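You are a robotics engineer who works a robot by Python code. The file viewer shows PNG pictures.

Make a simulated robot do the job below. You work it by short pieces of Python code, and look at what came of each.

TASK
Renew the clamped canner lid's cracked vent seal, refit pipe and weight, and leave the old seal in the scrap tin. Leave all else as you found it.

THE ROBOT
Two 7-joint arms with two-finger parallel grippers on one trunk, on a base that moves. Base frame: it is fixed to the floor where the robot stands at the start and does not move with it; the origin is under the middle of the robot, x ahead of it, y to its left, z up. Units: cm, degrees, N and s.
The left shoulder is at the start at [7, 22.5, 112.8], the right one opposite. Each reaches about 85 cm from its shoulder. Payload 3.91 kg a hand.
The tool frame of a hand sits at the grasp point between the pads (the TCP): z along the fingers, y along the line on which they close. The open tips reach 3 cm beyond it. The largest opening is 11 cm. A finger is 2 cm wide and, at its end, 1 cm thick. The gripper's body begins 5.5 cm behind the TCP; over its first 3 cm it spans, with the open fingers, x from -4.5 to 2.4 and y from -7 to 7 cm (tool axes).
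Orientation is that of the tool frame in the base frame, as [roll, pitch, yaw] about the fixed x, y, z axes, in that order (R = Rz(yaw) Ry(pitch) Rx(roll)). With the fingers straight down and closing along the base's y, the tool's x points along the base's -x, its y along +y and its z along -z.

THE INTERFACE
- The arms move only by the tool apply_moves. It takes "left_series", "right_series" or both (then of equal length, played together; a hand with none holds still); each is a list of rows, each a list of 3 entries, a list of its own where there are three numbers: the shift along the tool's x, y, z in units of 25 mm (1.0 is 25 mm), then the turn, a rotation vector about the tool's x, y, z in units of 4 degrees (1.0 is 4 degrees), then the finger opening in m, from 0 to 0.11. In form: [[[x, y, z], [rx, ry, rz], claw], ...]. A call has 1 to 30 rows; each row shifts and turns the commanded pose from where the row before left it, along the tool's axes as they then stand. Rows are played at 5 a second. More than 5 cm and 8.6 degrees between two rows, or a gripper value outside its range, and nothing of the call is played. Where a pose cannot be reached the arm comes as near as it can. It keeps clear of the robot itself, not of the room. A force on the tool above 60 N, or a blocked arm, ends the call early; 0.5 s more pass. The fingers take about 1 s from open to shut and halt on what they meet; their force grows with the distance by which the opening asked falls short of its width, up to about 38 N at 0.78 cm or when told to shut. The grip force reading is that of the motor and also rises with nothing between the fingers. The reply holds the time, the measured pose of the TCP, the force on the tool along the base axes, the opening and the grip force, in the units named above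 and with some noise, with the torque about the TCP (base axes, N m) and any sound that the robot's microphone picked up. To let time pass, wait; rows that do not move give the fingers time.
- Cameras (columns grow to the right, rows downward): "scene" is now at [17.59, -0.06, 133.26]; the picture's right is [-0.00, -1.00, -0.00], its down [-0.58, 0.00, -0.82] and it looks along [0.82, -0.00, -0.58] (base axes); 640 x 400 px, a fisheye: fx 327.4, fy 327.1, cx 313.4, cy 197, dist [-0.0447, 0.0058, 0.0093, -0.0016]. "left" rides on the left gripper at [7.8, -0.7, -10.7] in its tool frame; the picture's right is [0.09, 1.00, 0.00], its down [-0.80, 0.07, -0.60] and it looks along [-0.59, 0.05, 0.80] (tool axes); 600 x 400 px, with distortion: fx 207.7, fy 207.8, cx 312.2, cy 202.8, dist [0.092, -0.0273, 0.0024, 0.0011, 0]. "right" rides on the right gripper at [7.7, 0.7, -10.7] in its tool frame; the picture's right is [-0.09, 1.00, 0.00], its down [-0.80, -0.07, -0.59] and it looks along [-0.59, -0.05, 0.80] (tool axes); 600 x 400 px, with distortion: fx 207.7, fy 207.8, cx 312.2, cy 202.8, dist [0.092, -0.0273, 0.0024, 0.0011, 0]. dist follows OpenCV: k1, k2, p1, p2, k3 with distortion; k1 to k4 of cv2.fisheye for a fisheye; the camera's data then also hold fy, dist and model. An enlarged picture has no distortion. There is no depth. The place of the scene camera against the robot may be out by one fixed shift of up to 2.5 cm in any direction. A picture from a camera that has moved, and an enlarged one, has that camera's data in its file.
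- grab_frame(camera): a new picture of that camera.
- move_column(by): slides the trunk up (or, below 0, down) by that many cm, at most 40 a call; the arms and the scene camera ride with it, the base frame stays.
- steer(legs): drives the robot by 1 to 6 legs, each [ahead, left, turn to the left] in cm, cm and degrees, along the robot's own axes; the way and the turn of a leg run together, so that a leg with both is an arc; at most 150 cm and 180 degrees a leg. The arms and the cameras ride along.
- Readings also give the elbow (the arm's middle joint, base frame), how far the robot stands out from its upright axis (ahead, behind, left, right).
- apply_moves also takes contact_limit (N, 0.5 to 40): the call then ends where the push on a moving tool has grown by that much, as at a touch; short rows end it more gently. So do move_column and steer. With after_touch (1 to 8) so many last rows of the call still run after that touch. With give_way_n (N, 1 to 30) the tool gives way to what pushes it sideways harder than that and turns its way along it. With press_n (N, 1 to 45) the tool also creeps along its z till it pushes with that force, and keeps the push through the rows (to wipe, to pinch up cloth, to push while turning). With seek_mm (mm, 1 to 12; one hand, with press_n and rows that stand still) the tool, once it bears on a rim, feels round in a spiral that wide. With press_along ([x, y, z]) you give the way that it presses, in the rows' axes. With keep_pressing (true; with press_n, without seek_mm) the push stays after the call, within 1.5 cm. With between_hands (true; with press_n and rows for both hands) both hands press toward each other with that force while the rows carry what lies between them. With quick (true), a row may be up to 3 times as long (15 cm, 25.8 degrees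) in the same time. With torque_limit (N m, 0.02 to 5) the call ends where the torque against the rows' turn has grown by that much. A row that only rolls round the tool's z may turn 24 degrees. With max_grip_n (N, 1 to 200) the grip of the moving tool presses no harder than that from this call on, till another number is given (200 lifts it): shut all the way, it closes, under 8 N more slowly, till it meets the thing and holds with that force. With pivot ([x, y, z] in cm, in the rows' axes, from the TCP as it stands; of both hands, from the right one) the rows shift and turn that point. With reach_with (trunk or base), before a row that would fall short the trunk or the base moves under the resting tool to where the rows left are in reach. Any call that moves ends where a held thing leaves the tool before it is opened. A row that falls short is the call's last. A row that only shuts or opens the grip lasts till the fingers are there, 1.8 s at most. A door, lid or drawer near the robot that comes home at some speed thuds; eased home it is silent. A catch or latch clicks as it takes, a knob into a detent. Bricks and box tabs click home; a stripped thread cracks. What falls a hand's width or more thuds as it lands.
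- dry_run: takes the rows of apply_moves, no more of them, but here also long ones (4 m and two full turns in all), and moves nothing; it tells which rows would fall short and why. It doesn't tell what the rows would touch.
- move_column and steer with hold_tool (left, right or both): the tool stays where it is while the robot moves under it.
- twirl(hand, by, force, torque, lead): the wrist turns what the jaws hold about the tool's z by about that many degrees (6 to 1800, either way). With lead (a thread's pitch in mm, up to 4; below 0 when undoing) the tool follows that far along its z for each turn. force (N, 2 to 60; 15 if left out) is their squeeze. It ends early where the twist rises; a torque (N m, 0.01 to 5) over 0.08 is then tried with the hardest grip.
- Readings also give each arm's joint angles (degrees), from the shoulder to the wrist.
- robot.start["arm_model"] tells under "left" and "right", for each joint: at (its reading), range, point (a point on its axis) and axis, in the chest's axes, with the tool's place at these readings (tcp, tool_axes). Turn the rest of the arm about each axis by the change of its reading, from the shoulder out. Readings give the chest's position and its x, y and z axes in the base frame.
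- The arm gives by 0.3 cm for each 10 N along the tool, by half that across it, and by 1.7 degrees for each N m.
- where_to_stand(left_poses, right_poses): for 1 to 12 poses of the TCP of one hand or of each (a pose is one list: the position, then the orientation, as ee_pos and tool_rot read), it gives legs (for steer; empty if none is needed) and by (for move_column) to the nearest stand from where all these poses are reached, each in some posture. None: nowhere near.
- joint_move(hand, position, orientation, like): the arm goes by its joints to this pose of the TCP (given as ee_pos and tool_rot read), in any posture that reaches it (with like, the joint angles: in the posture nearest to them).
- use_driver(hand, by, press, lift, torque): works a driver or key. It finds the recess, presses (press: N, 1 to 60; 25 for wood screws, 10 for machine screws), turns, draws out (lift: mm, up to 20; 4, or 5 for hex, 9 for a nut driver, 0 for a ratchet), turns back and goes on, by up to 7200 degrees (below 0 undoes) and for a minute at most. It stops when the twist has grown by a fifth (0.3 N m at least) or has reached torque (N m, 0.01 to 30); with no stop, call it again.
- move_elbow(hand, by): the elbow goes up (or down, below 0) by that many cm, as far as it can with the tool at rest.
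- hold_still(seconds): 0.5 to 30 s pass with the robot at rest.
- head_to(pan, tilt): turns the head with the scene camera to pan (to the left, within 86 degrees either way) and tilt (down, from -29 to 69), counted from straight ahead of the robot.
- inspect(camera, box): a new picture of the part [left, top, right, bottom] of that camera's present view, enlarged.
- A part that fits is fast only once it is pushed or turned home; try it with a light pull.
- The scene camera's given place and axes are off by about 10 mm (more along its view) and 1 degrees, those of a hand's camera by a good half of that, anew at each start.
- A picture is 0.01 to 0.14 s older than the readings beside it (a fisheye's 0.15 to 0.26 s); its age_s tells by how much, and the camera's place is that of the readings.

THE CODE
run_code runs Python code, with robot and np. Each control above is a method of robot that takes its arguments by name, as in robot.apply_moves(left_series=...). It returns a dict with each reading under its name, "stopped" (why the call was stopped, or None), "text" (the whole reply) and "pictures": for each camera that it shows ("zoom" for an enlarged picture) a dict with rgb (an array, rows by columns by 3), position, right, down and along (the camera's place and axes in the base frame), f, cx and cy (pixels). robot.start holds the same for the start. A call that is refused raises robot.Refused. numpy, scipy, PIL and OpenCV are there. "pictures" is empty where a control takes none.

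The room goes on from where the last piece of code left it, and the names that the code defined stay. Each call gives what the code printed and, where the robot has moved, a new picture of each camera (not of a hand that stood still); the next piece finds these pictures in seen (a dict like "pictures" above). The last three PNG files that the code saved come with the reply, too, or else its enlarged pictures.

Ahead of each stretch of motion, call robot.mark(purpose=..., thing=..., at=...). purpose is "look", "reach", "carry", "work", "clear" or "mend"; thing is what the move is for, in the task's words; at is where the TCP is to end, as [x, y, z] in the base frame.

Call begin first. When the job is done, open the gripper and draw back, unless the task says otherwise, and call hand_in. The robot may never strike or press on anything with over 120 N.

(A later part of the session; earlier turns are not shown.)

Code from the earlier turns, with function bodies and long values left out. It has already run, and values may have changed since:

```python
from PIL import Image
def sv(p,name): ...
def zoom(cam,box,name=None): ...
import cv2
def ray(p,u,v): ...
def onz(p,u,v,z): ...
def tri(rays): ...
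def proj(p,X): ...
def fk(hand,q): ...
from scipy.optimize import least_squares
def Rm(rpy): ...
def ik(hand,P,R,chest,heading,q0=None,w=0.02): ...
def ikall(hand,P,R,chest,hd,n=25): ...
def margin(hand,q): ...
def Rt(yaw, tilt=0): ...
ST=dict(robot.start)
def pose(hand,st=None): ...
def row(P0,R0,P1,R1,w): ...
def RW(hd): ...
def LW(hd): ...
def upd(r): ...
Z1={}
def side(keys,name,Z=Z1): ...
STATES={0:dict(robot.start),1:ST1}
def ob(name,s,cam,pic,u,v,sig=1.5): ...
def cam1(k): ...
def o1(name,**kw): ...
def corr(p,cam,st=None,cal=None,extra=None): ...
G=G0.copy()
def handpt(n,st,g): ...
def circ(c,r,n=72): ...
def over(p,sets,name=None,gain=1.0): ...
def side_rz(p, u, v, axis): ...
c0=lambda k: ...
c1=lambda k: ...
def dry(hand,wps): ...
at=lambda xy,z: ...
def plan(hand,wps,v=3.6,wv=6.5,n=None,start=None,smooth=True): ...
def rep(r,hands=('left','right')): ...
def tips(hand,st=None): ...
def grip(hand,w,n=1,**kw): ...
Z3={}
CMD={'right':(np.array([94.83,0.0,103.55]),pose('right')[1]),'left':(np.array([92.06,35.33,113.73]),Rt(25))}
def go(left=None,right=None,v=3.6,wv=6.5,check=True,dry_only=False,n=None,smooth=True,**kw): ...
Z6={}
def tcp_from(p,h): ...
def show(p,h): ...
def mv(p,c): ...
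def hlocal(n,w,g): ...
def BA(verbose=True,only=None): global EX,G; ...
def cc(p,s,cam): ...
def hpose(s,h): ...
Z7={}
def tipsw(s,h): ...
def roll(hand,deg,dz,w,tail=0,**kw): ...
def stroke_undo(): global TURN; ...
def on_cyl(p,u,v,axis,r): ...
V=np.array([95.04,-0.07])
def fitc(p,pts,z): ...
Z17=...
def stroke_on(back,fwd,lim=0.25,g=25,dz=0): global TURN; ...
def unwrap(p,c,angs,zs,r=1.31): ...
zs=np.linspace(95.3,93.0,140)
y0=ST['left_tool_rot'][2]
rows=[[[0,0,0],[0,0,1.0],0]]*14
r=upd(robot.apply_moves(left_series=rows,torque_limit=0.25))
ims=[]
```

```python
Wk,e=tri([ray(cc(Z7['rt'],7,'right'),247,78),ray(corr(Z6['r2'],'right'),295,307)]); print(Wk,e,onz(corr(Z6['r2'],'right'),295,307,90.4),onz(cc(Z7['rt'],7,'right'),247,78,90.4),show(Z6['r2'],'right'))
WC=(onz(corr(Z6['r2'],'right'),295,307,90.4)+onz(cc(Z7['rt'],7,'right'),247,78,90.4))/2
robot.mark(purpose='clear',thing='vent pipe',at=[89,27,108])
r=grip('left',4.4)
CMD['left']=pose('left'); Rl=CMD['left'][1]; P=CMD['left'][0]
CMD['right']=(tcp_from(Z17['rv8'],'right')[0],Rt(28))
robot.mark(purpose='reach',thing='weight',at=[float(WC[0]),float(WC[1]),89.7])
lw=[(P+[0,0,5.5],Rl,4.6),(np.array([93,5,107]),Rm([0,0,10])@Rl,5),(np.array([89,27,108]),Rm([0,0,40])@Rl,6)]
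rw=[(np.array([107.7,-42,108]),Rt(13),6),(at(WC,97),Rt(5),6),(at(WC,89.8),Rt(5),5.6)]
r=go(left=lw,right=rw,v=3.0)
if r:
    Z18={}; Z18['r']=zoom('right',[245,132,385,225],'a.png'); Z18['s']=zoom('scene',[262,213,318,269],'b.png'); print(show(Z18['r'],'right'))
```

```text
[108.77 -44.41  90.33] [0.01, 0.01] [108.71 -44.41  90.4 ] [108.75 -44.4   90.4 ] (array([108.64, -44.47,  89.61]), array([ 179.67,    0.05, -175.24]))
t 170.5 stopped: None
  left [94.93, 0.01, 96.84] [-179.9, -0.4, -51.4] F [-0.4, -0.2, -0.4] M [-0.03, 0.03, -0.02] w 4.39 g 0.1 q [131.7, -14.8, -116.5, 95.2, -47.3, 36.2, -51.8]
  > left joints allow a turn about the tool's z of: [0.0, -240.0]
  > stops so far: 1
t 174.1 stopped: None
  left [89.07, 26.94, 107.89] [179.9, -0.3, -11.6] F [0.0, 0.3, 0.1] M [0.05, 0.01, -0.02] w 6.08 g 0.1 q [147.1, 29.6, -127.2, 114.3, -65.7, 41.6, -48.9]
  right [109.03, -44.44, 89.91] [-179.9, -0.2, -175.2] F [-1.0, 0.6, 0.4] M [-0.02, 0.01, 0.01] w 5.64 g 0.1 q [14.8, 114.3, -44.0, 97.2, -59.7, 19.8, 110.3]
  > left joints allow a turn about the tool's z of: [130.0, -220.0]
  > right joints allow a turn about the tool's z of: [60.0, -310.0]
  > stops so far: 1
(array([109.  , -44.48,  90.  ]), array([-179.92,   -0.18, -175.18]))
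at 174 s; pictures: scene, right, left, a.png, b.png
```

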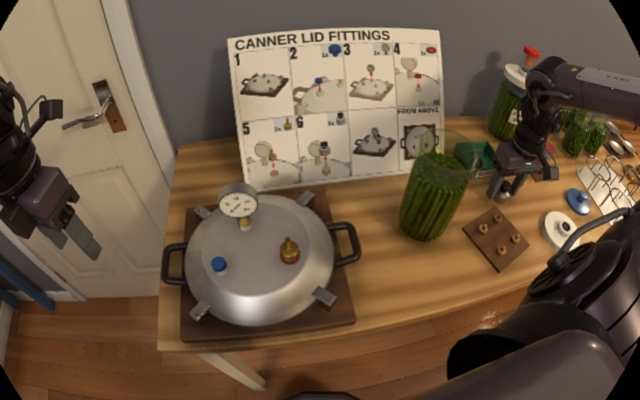

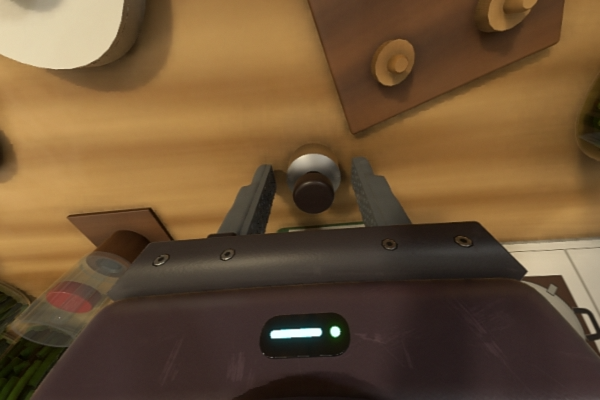

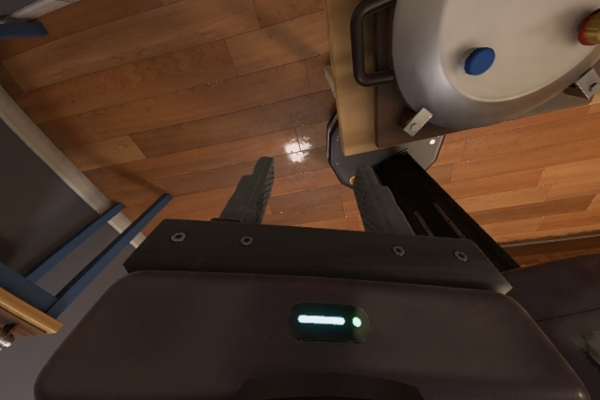

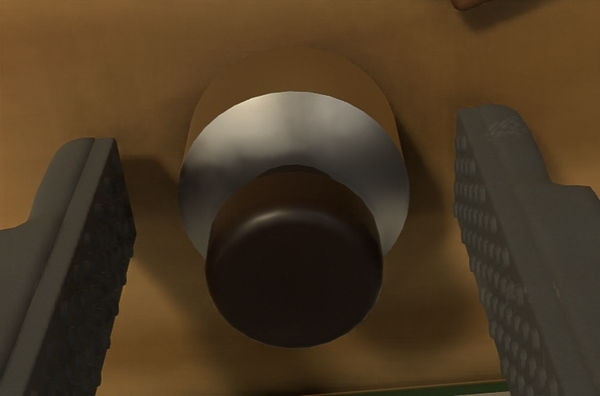

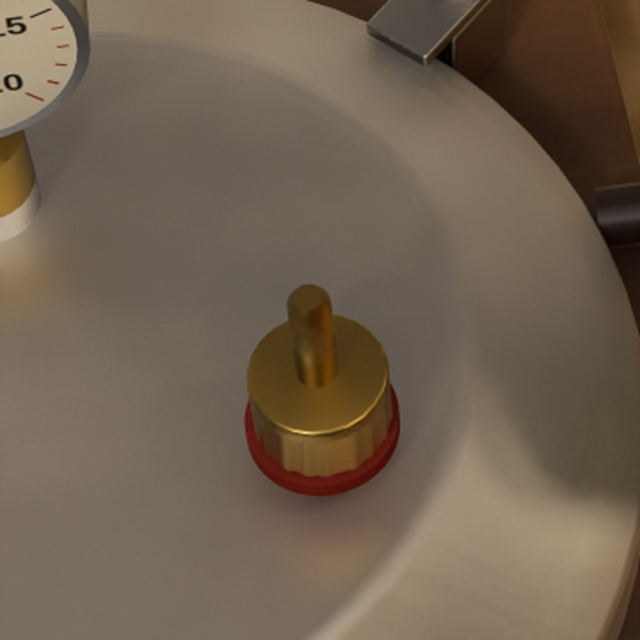

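```python
r=go(right=[(CMD['right'][0]+[-0.22,0.04,-0.22],Rt(5),4.4)],n=1)
r=grip('right',0,max_grip_n=18)
Z18['r2']=zoom('right',[245,132,385,225]); P,R=tcp_from(Z18['r2'],'right'); print(P)
if 3.5<r['right_width']<4.0:
    robot.mark(purpose='carry',thing='weight, onto the vent pipe',at=[95.04,-0.05,99.3])
    CMD['right']=(P,Rt(5)); PG=P.copy()
    rw=[(P+[0,0,4],Rt(5),0),(P+[-.3,.6,12],Rt(6),0),(np.array([106.5,-38,110.5]),Rt(12),0),(np.array([101,-22,113]),Rt(29),0),(np.array([97.5,-8,111]),Rt(41),0),(at(V+[.2,-.7],106),Rt(45),0),(at(V,102.0),Rt(45),0)]
    r=go(right=rw,v=3.2)
    if r:
        STATES[19]=dict(ST); Z19={}
        Z19['r']=zoom('right',[245,132,385,225],'a.png'); Z19['s']=zoom('scene',[255,195,325,269],'b.png'); Z19['l']=zoom('left',[540,0,600,60],'c.png'); print(show(Z19['r'],'right'))
```

```text
t 175.6 stopped: None
  right [108.65, -44.35, 89.61] [-179.9, -0.2, -175.2] F [0.0, 0.4, -0.8] M [0.02, 0.02, 0.05] w 4.42 g 0.1 q [15.2, 114.5, -44.9, 97.7, -59.1, 19.6, 110.5]
  > right joints allow a turn about the tool's z of: [60.0, -310.0]
  > stops so far: 1
t 176.5 stopped: None
  right [108.64, -44.27, 89.69] [180.0, -0.3, -175.2] F [-0.9, 0.3, 1.3] M [-0.04, 0.04, 0.02] w 3.77 g 16.0 q [15.2, 114.4, -44.8, 97.8, -59.3, 19.6, 110.6]
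  > right joints allow a turn about the tool's z of: [60.0, -310.0]
  > stops so far: 1
[108.63 -44.35  89.72]
t 181.4 stopped: None
  right [94.82, -0.13, 101.69] [179.9, 0.0, -135.3] F [0.9, -1.0, -1.4] M [-0.01, -0.01, 0.01] w 3.77 g 15.1 q [-40.5, 142.1, 59.0, 130.0, -67.1, 29.9, 158.0]
  > right joints allow a turn about the tool's z of: [10.0, -330.0]
  > stops so far: 1
(array([ 94.9 ,  -0.19, 101.79]), array([ 179.9 ,   -0.05, -135.14]))
at 181 s; pictures: scene, right, a.png, b.png, c.png
```

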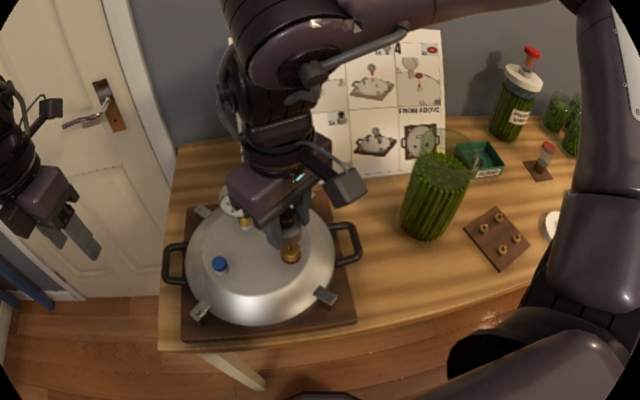

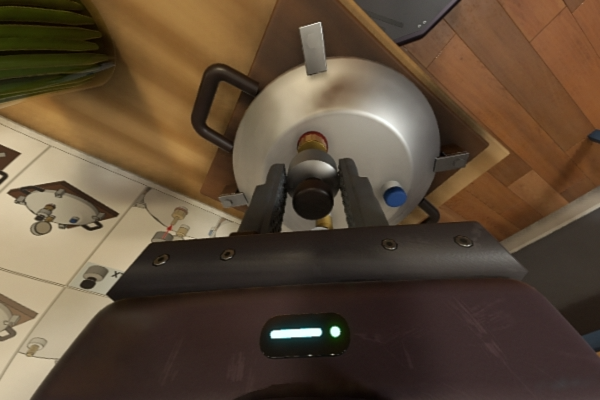

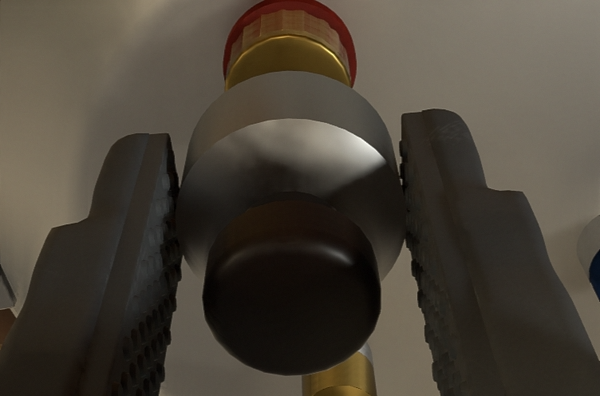

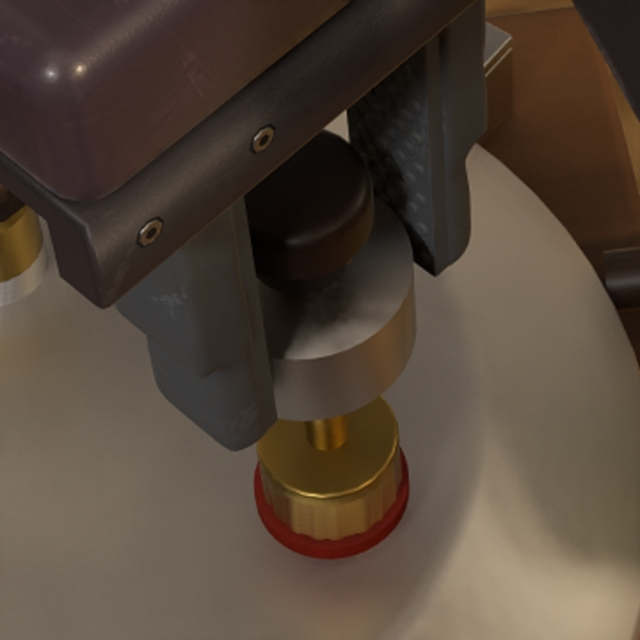

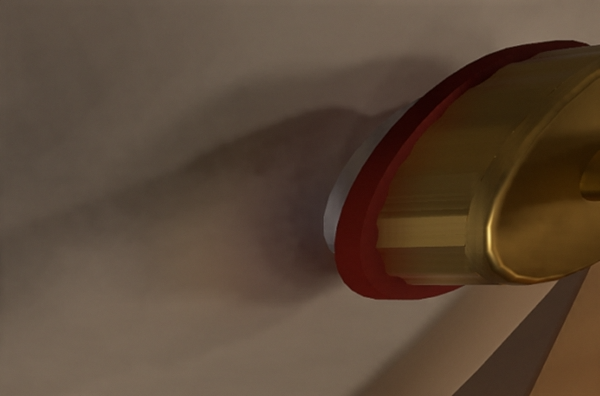

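```python
def fitc_r(p,pts,z,r):
    X=np.array([onz(p,u,v,z)[:2] for u,v in pts]); s=least_squares(lambda c:np.linalg.norm(X-c,axis=1)-r,V); return s.x,s.fun.round(2)
P,R=tcp_from(Z19['r'],'right'); zb=P[2]-3.42
p=corr(Z19['r'],'right'); q=corr(Z19['s'],'scene')
w1=fitc_r(p,[(292,71),(240,83),(205,113),(345,84),(380,116)],zb,1.88); n1=fitc_r(p,[(289,35),(255,45),(325,46),(232,68),(346,70)],94.88,1.27)
w2=fitc_r(q,[(310,420),(277,415),(360,407),(395,377),(417,325)],zb,1.88); n2=fitc_r(q,[(328,497),(257,438),(399,436),(280,483),(378,480)],94.88,1.27)
print(w1,n1,n1[0]-w1[0]); print(w2,n2,n2[0]-w2[0])
over(p,[circ(at(w1[0],zb),1.88),circ(at(n1[0],94.88),1.27)],'a.png',1.5); over(q,[circ(at(w2[0],zb),1.88),circ(at(n2[0],94.88),1.27)],'b.png',1.3)
```

```text
(array([95.  , -0.06]), array([ 0.  ,  0.01, -0.01,  0.01, -0.01])) (array([95.02, -0.08]), array([-0.01, -0.01, -0.  ,  0.03,  0.03])) [ 0.01 -0.03]
(array([95.2 ,  0.06]), array([ 0.02, -0.02,  0.01, -0.03,  0.01])) (array([95.01, -0.05]), array([-0.03,  0.08,  0.06,  0.01,  0.04])) [-0.18 -0.1 ]
at 181 s; pictures: a.png, b.png
```

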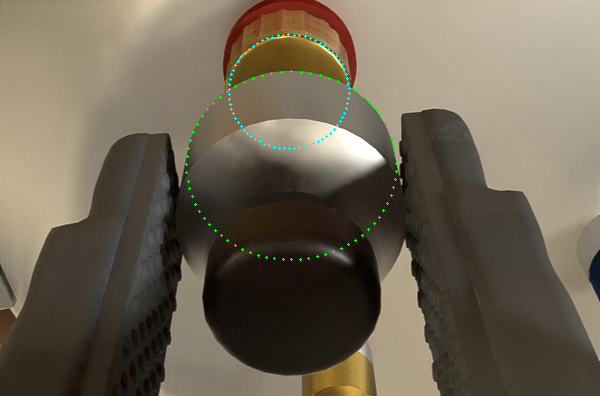

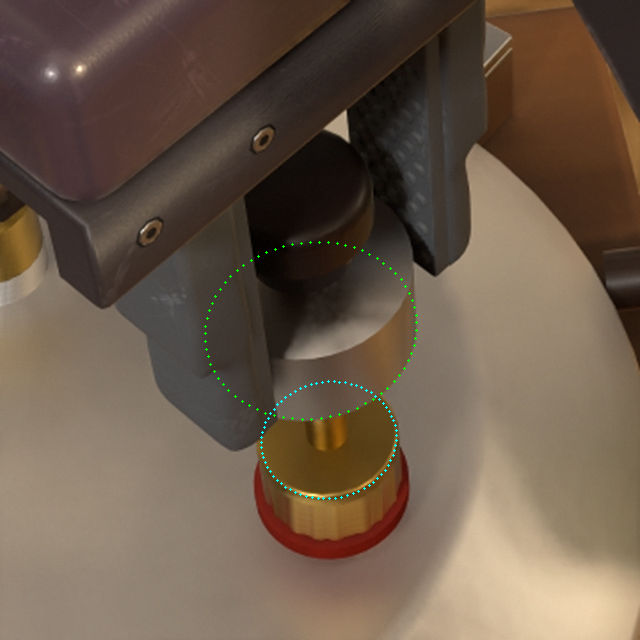

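```python
Pc=CMD['right'][0]
r=go(right=[(Pc+[-0.02,-0.04,-0.7],Rt(45),0),(Pc+[0.0,-0.06,-2.9],Rt(45),0)],n=11,contact_limit=3.5)
Z19['r2']=zoom('right',[245,132,385,225],'a.png'); Z19['s2']=zoom('scene',[262,213,318,269]); print(show(Z19['r2'],'right'))
Image.fromarray(np.hstack([Z3['s']['rgb'],Z19['s2']['rgb']])).save('b.png')
```

```text
t 183.0 stopped: stopped in row 5 (right hand): the force on the tool changed by as much as was asked; the commanded pose now lies on the row's line, as far along as the tool got
  right [95.07, -0.18, 101.0] [179.9, -0.1, -135.3] F [0.5, 0.4, -0.8] M [0.0, 0.03, 0.03] w 3.77 g 15.4 q [-41.3, 142.4, 58.2, 129.9, -66.4, 28.9, 157.9]
  > right joints allow a turn about the tool's z of: [10.0, -330.0]
  > stops so far: 1
  > stopped in row 5 (right hand): the force on the tool changed by as much as was asked; the commanded pose now lies on the row's line, as far along as the tool got
(array([ 94.95,  -0.15, 101.01]), array([ 179.88,   -0.18, -135.19]))
at 183 s; pictures: scene, right, a.png, b.png
```

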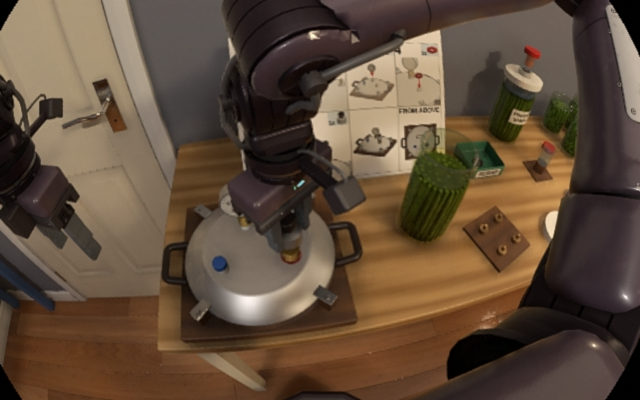

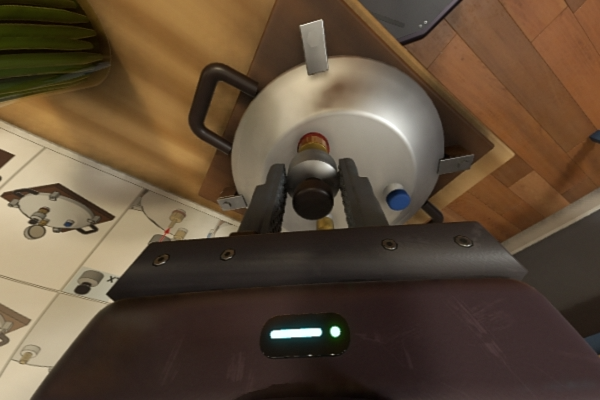

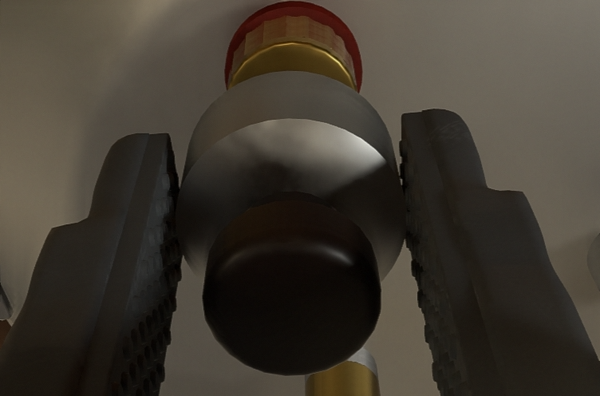

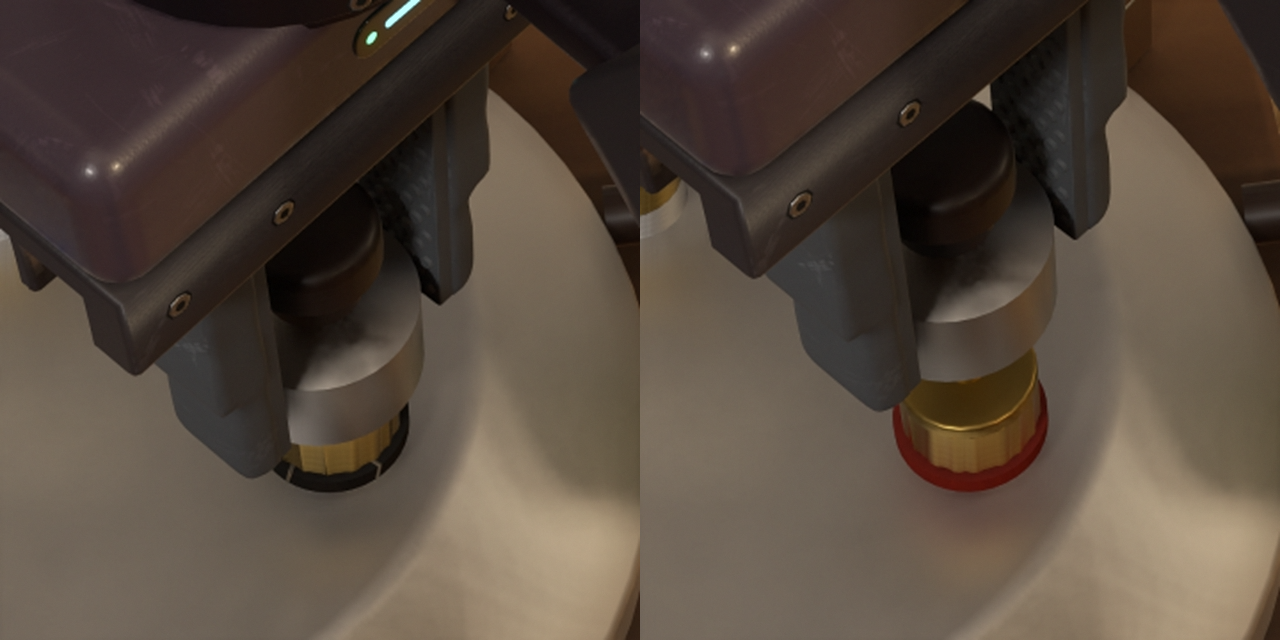

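```python
STATES[20]=dict(ST)
def solve(s,pr,ps,screws,nut_r,nut_s):
    P,R=tcp_from(pr,'right'); p=corr(pr,'right',STATES[s]); q=corr(ps,'scene',STATES[s])
    # shift the scene camera so that the nut's near bottom edge fits
    dq=(q['position'][:2]-V); Es=at(V+1.31*dq/np.linalg.norm(dq),93.45); q['position']=q['position']+(Es-onz(q,*nut_s,93.45))
    dp=(p['position'][:2]-V); Er=at(V+1.31*dp/np.linalg.norm(dp),93.45)
    def f(t):
        pp=dict(p); pp['position']=p['position']+t
        return np.r_[proj(pp,Er)-nut_r,np.concatenate([proj(q,P+t+R@hlocal(('right','s',k,1),0,G))-uv for k,uv in enumerate(screws)]),t/0.08]
    t=least_squares(f,np.zeros(3)); print(t.x,t.fun.round(1)); return P+t.x,R
Pa,Ra=solve(3,Z3['r'],Z3['s'],[(284,211),(179,304)],(289,54),(330,474))
Pb,Rb=solve(20,Z19['r2'],Z19['s2'],[(269,113),(159,205)],(293,15),(331,474))
wl=Ra.T@(at(V,95.85)-Pa); print(Pa,Pb,wl,'bore now',Pb+Rb@(wl+[-0.03,0,0]),V)
P,R=tcp_from(Z19['r2'],'right'); p=corr(Z19['r2'],'right')
w1=fitc_r(p,[(292,71),(240,83),(205,113),(345,84),(380,116)],97.58,1.88); n1=fitc_r(p,[(293,42),(258,52),(329,53),(235,74),(352,77)],94.88,1.27); print(w1,n1,n1[0]-w1[0])
Image.fromarray(np.clip(np.hstack([Z3['r']['rgb'][0:200,170:420],Z19['r2']['rgb'][0:200,170:420]])*2.0,0,255).astype(np.uint8)).resize((1500,600),Image.LANCZOS).save('a.png')
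```

```text
[ 0.02 -0.17  0.18] [ 4.3  5.1 -2.5 -0.7 -2.6 -0.2  0.2 -2.1  2.3]
[ 0.12 -0.12  0.1 ] [ 2.8  3.4 -1.4 -0.2 -1.6 -0.2  1.6 -1.5  1.3]
[94.76 -0.32 99.39] [ 95.07  -0.27 101.12] [-0.36  0.    3.54] bore now [95.33  0.01 97.58] [95.04 -0.07]
(array([95.05, -0.02]), array([ 0.  ,  0.01, -0.01,  0.  , -0.01])) (array([94.9 , -0.08]), array([-0.01, -0.01, -0.01,  0.03,  0.03])) [-0.15 -0.06]
at 183 s; pictures: a.png
```

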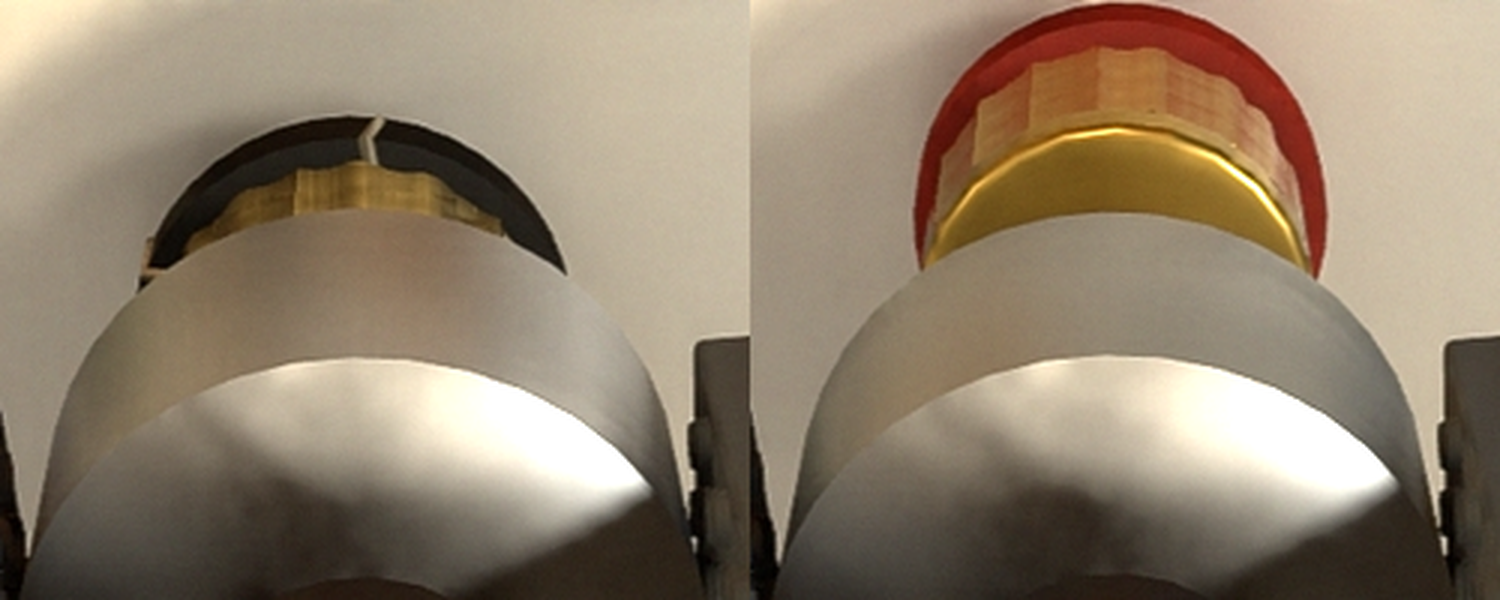

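```python
R=pose('right')[1]; d=R.T@np.array([-0.19,-0.05,0])/2.5/2
rows=[[[float(d[0]),float(d[1]),0],[0,0,0],0]]*2+[[[0,0,0],[0,0,0],0]]*8
r=upd(robot.apply_moves(right_series=rows,press_n=3)); rep(r,['right'])
Z19['r3']=zoom('right',[245,132,385,225],'a.png'); Z19['s3']=zoom('scene',[262,213,318,269]); print(show(Z19['r3'],'right'))
Image.fromarray(np.hstack([Z3['s']['rgb'],Z19['s3']['rgb']])).save('b.png')
```

```text
t 185.4 stopped: None
  right [94.94, -0.2, 100.02] [179.9, 0.0, -135.3] F [-0.6, 0.3, -0.8] M [-0.02, 0.02, -0.02] w 3.77 g 15.1 q [-42.3, 142.6, 57.6, 130.6, -65.5, 27.1, 158.6]
  > right joints allow a turn about the tool's z of: [10.0, -330.0]
  > stops so far: 1
(array([ 94.82,  -0.23, 100.05]), array([ 179.84,   -0.03, -135.37]))
at 185 s; pictures: scene, right, a.png, b.png
```

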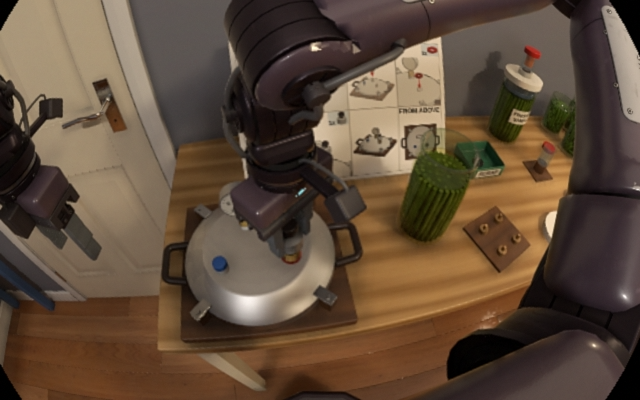

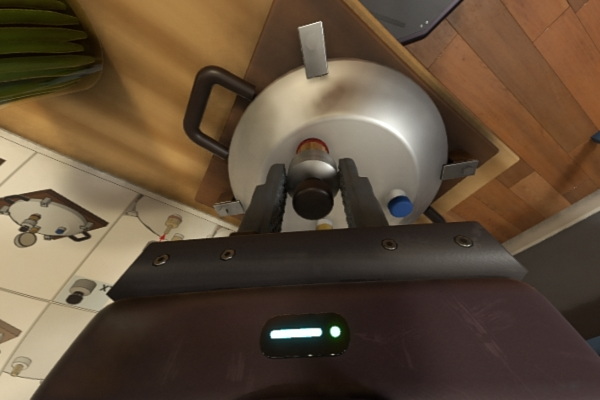

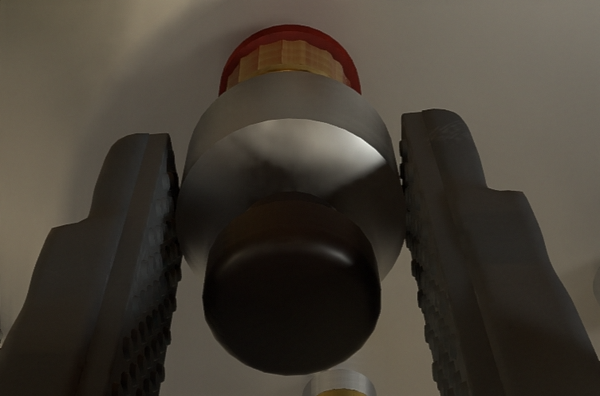

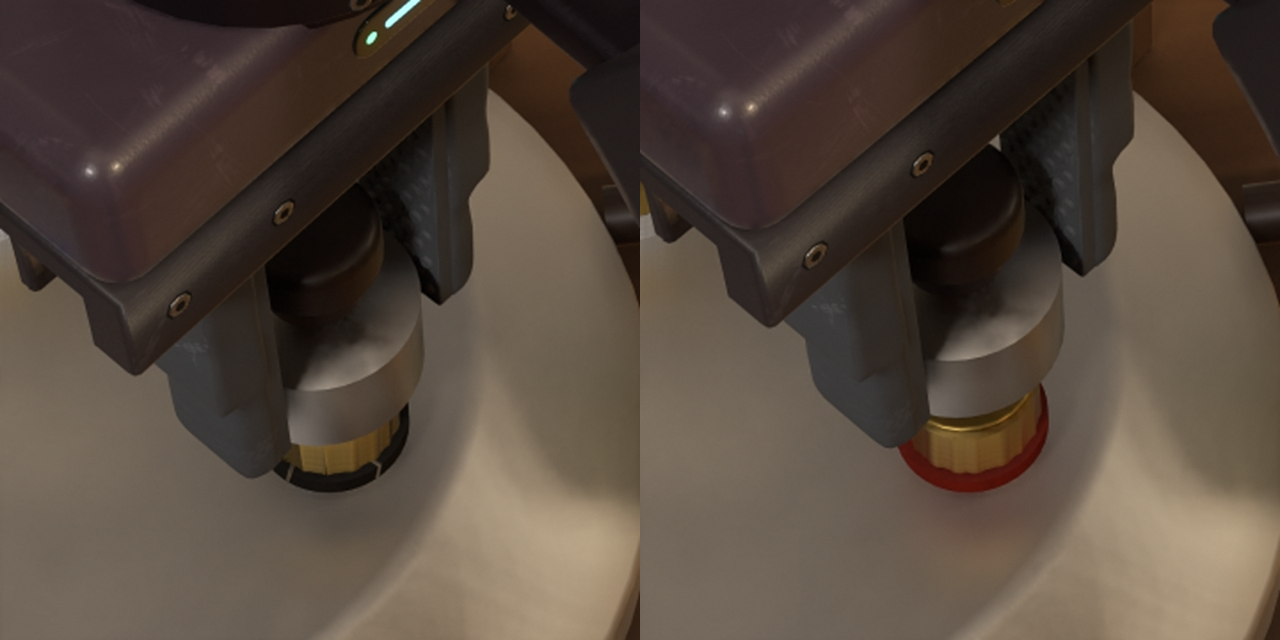

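```python
CMD['right']=(tcp_from(Z19['r3'],'right')[0],Rt(45))
r=go(right=[(CMD['right'][0]+[0,0,-1.15],Rt(45),0)],n=6,contact_limit=5)
Z19['r4']=zoom('right',[245,132,385,225],'a.png'); Z19['s4']=zoom('scene',[262,213,318,269]); print(show(Z19['r4'],'right'))
Image.fromarray(np.hstack([Z3['s']['rgb'],Z19['s4']['rgb']])).save('b.png')
```

```text
t 187.0 stopped: stopped in row 5 (right hand): the force on the tool changed by as much as was asked; the commanded pose now lies on the row's line, as far along as the tool got
  right [94.74, -0.14, 99.17] [179.9, -0.1, -135.3] F [-0.6, 0.3, -0.7] M [-0.06, 0.0, 0.01] w 3.77 g 15.6 q [-43.2, 142.9, 56.9, 130.7, -64.8, 25.8, 159.0]
  > right joints allow a turn about the tool's z of: [10.0, -330.0]
  > stops so far: 1
  > stopped in row 5 (right hand): the force on the tool changed by as much as was asked; the commanded pose now lies on the row's line, as far along as the tool got
(array([94.76, -0.22, 99.2 ]), array([ 179.96,   -0.16, -135.33]))
at 187 s; pictures: scene, right, a.png, b.png
```

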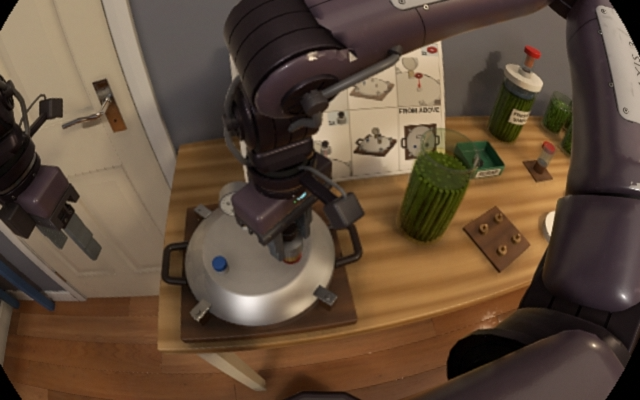

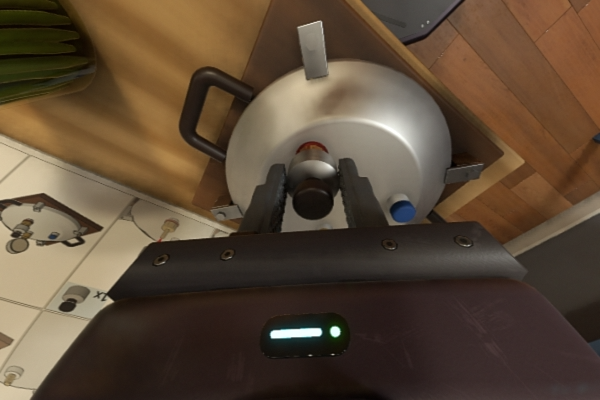

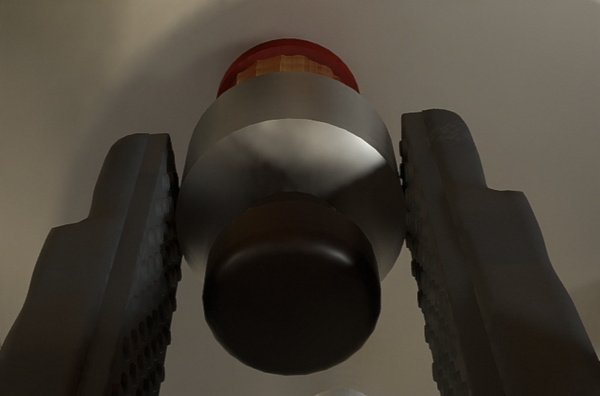

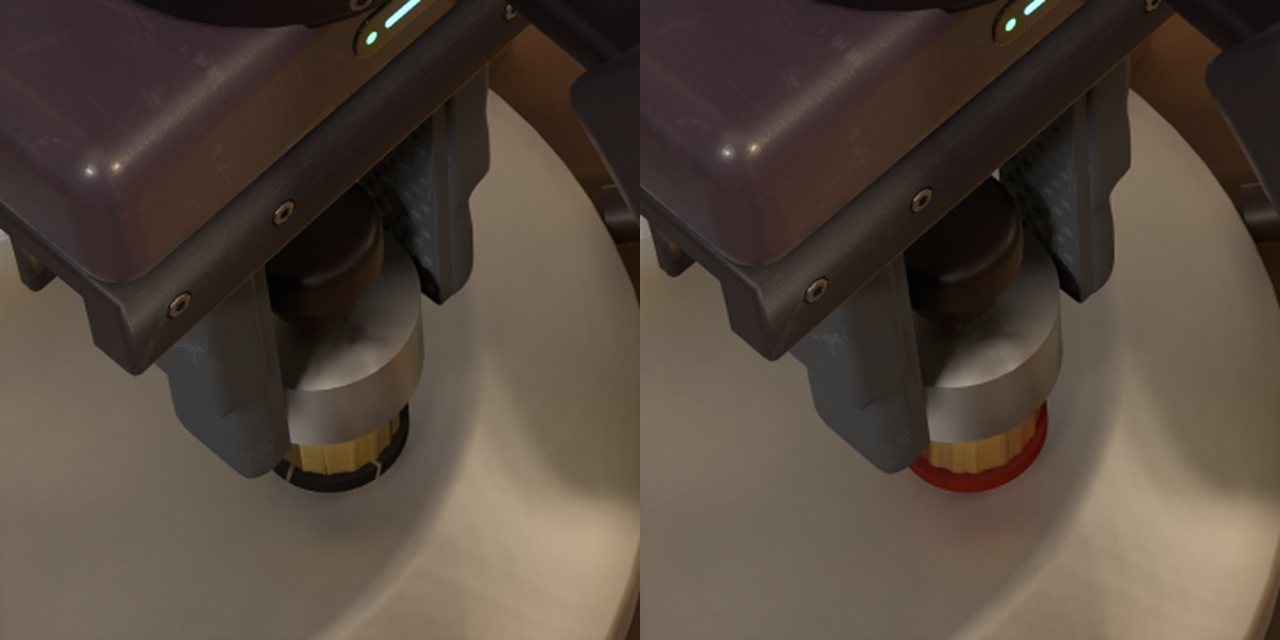

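```python
robot.mark(purpose='clear',thing='weight',at=[101,-13,115])
r=grip('right',6.2)
CMD['right']=(tcp_from(Z19['r4'],'right')[0],Rt(45)); P=CMD['right'][0]
r=go(right=[(P+[0,0,6],Rt(45),6.5),(np.array([97,-4,111.5]),Rt(43),7.5),(np.array([101,-13,115]),Rt(38),8)],v=3.0)
ZF={}
ZF['vent']=zoom('scene',[262,213,318,269]); ZF['jar']=zoom('scene',[390,120,520,250]); ZF['lid']=zoom('scene',[165,170,365,345])
for k,n in(('vent','a.png'),('jar','b.png'),('lid','c.png')): Image.fromarray(np.hstack([Z1[k]['rgb'],ZF[k]['rgb']])).save(n)
```

```text
t 187.8 stopped: None
  right [94.75, -0.15, 99.16] [179.9, -0.1, -135.3] F [-1.1, -0.7, -0.4] M [0.01, 0.02, -0.01] w 6.15 g 0.0 q [-43.2, 142.9, 56.9, 130.7, -64.7, 25.8, 158.9]
  > right joints allow a turn about the tool's z of: [10.0, -330.0]
  > stops so far: 1
t 190.3 stopped: None
  right [101.21, -13.08, 115.21] [179.7, -0.3, -142.0] F [-0.4, -0.9, -0.3] M [-0.02, 0.01, 0.02] w 7.84 g 0.1 q [-0.2, 139.5, 26.9, 120.5, -76.9, 53.6, 126.7]
  > right joints allow a turn about the tool's z of: [40.0, -300.0]
  > stops so far: 1
at 190 s; pictures: scene, right, a.png, b.png, c.png
```

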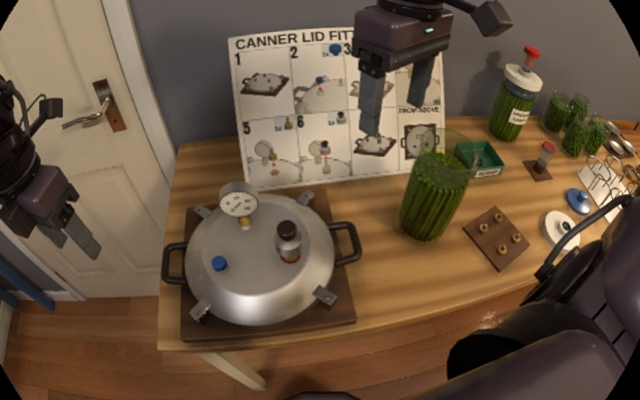

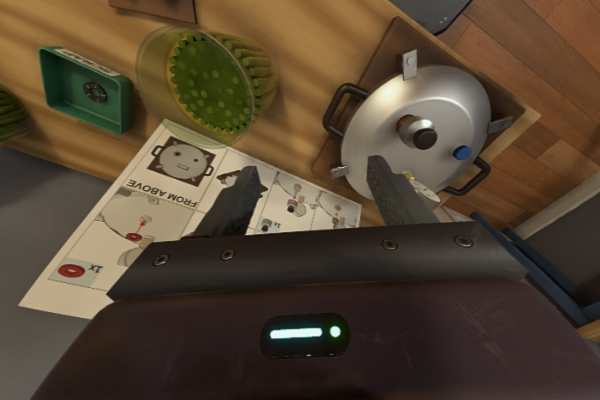

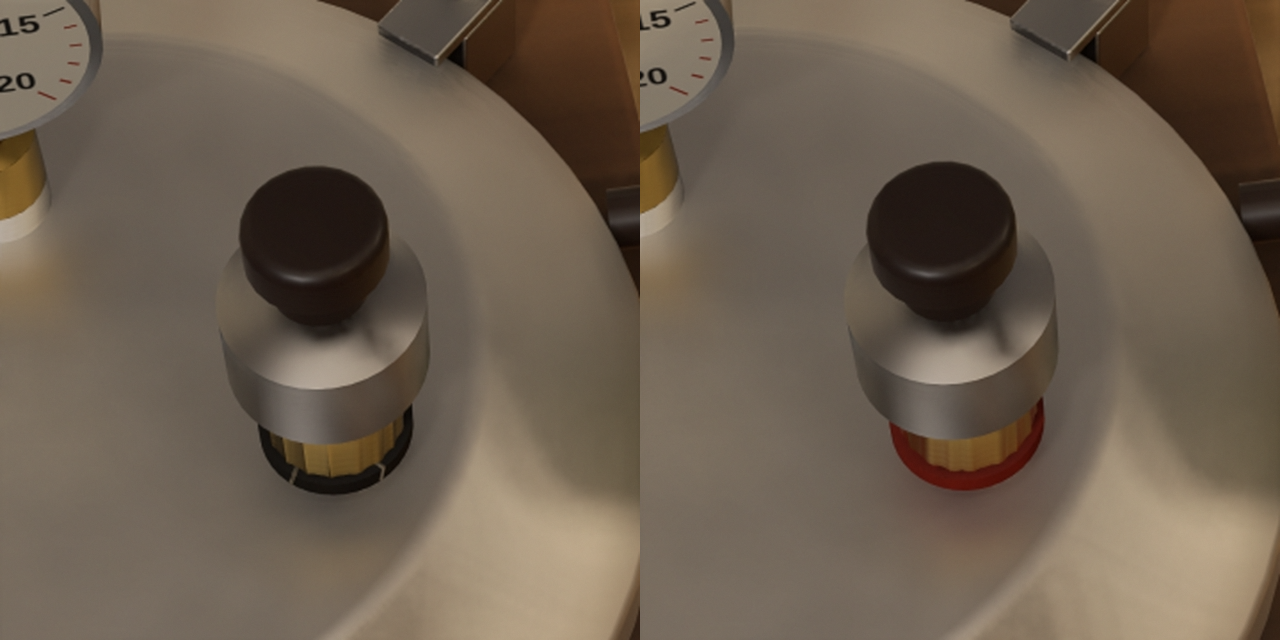

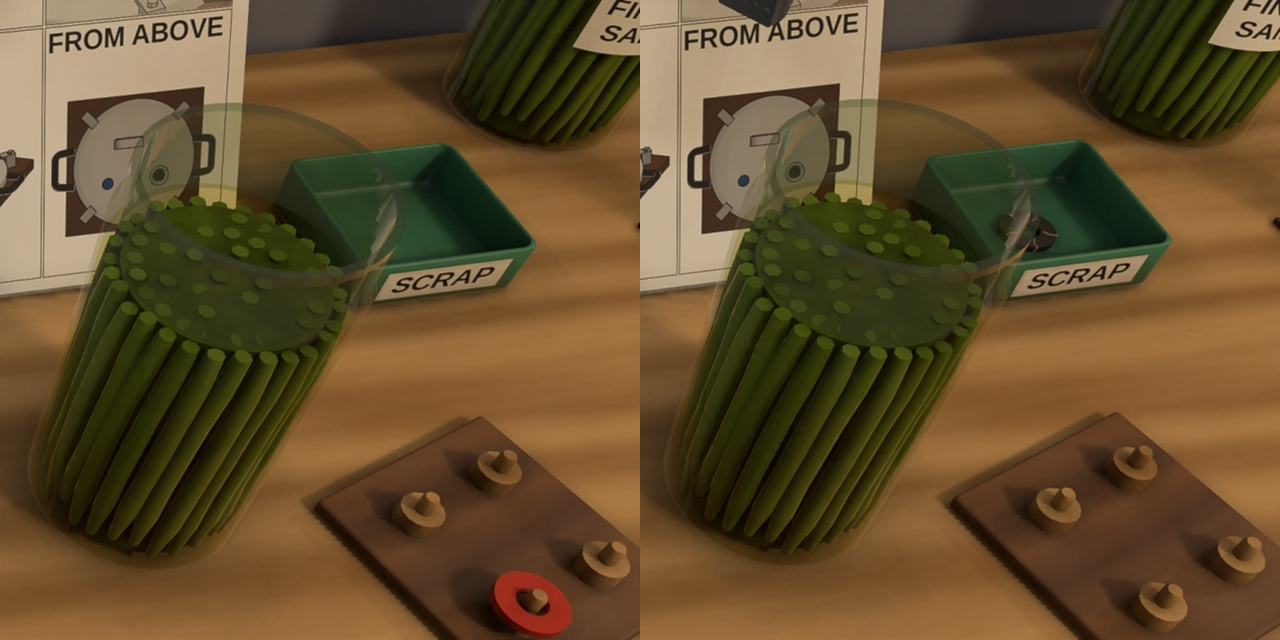

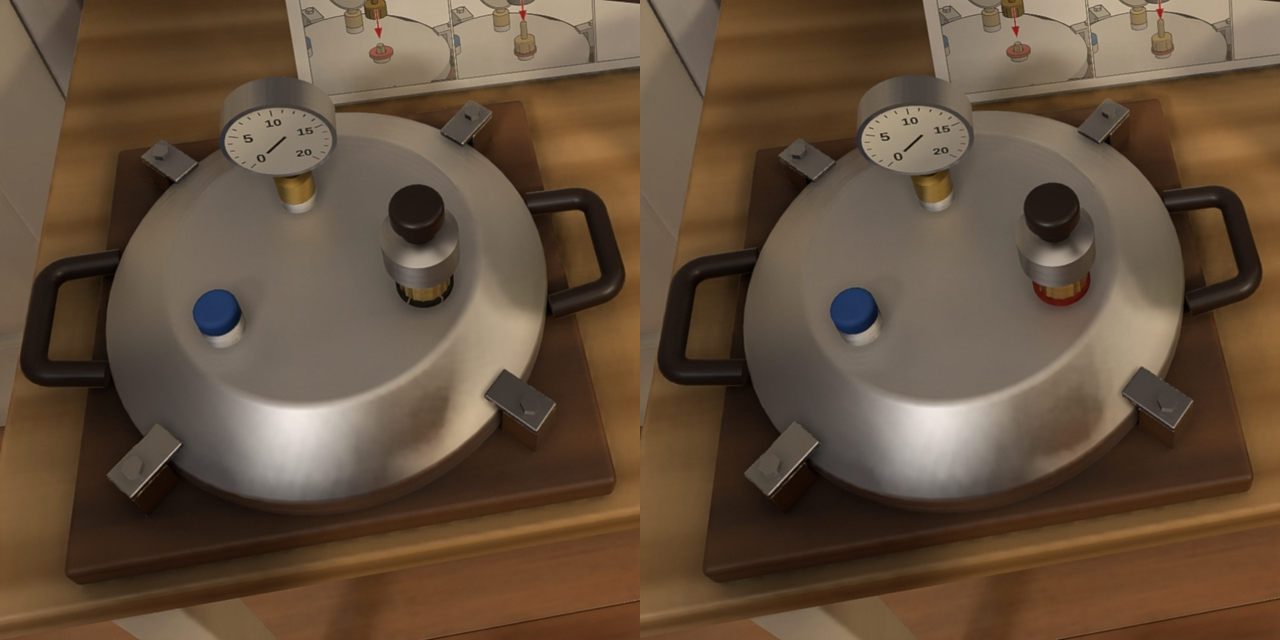

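Request:
hand_in()

```text
Handed in.
```

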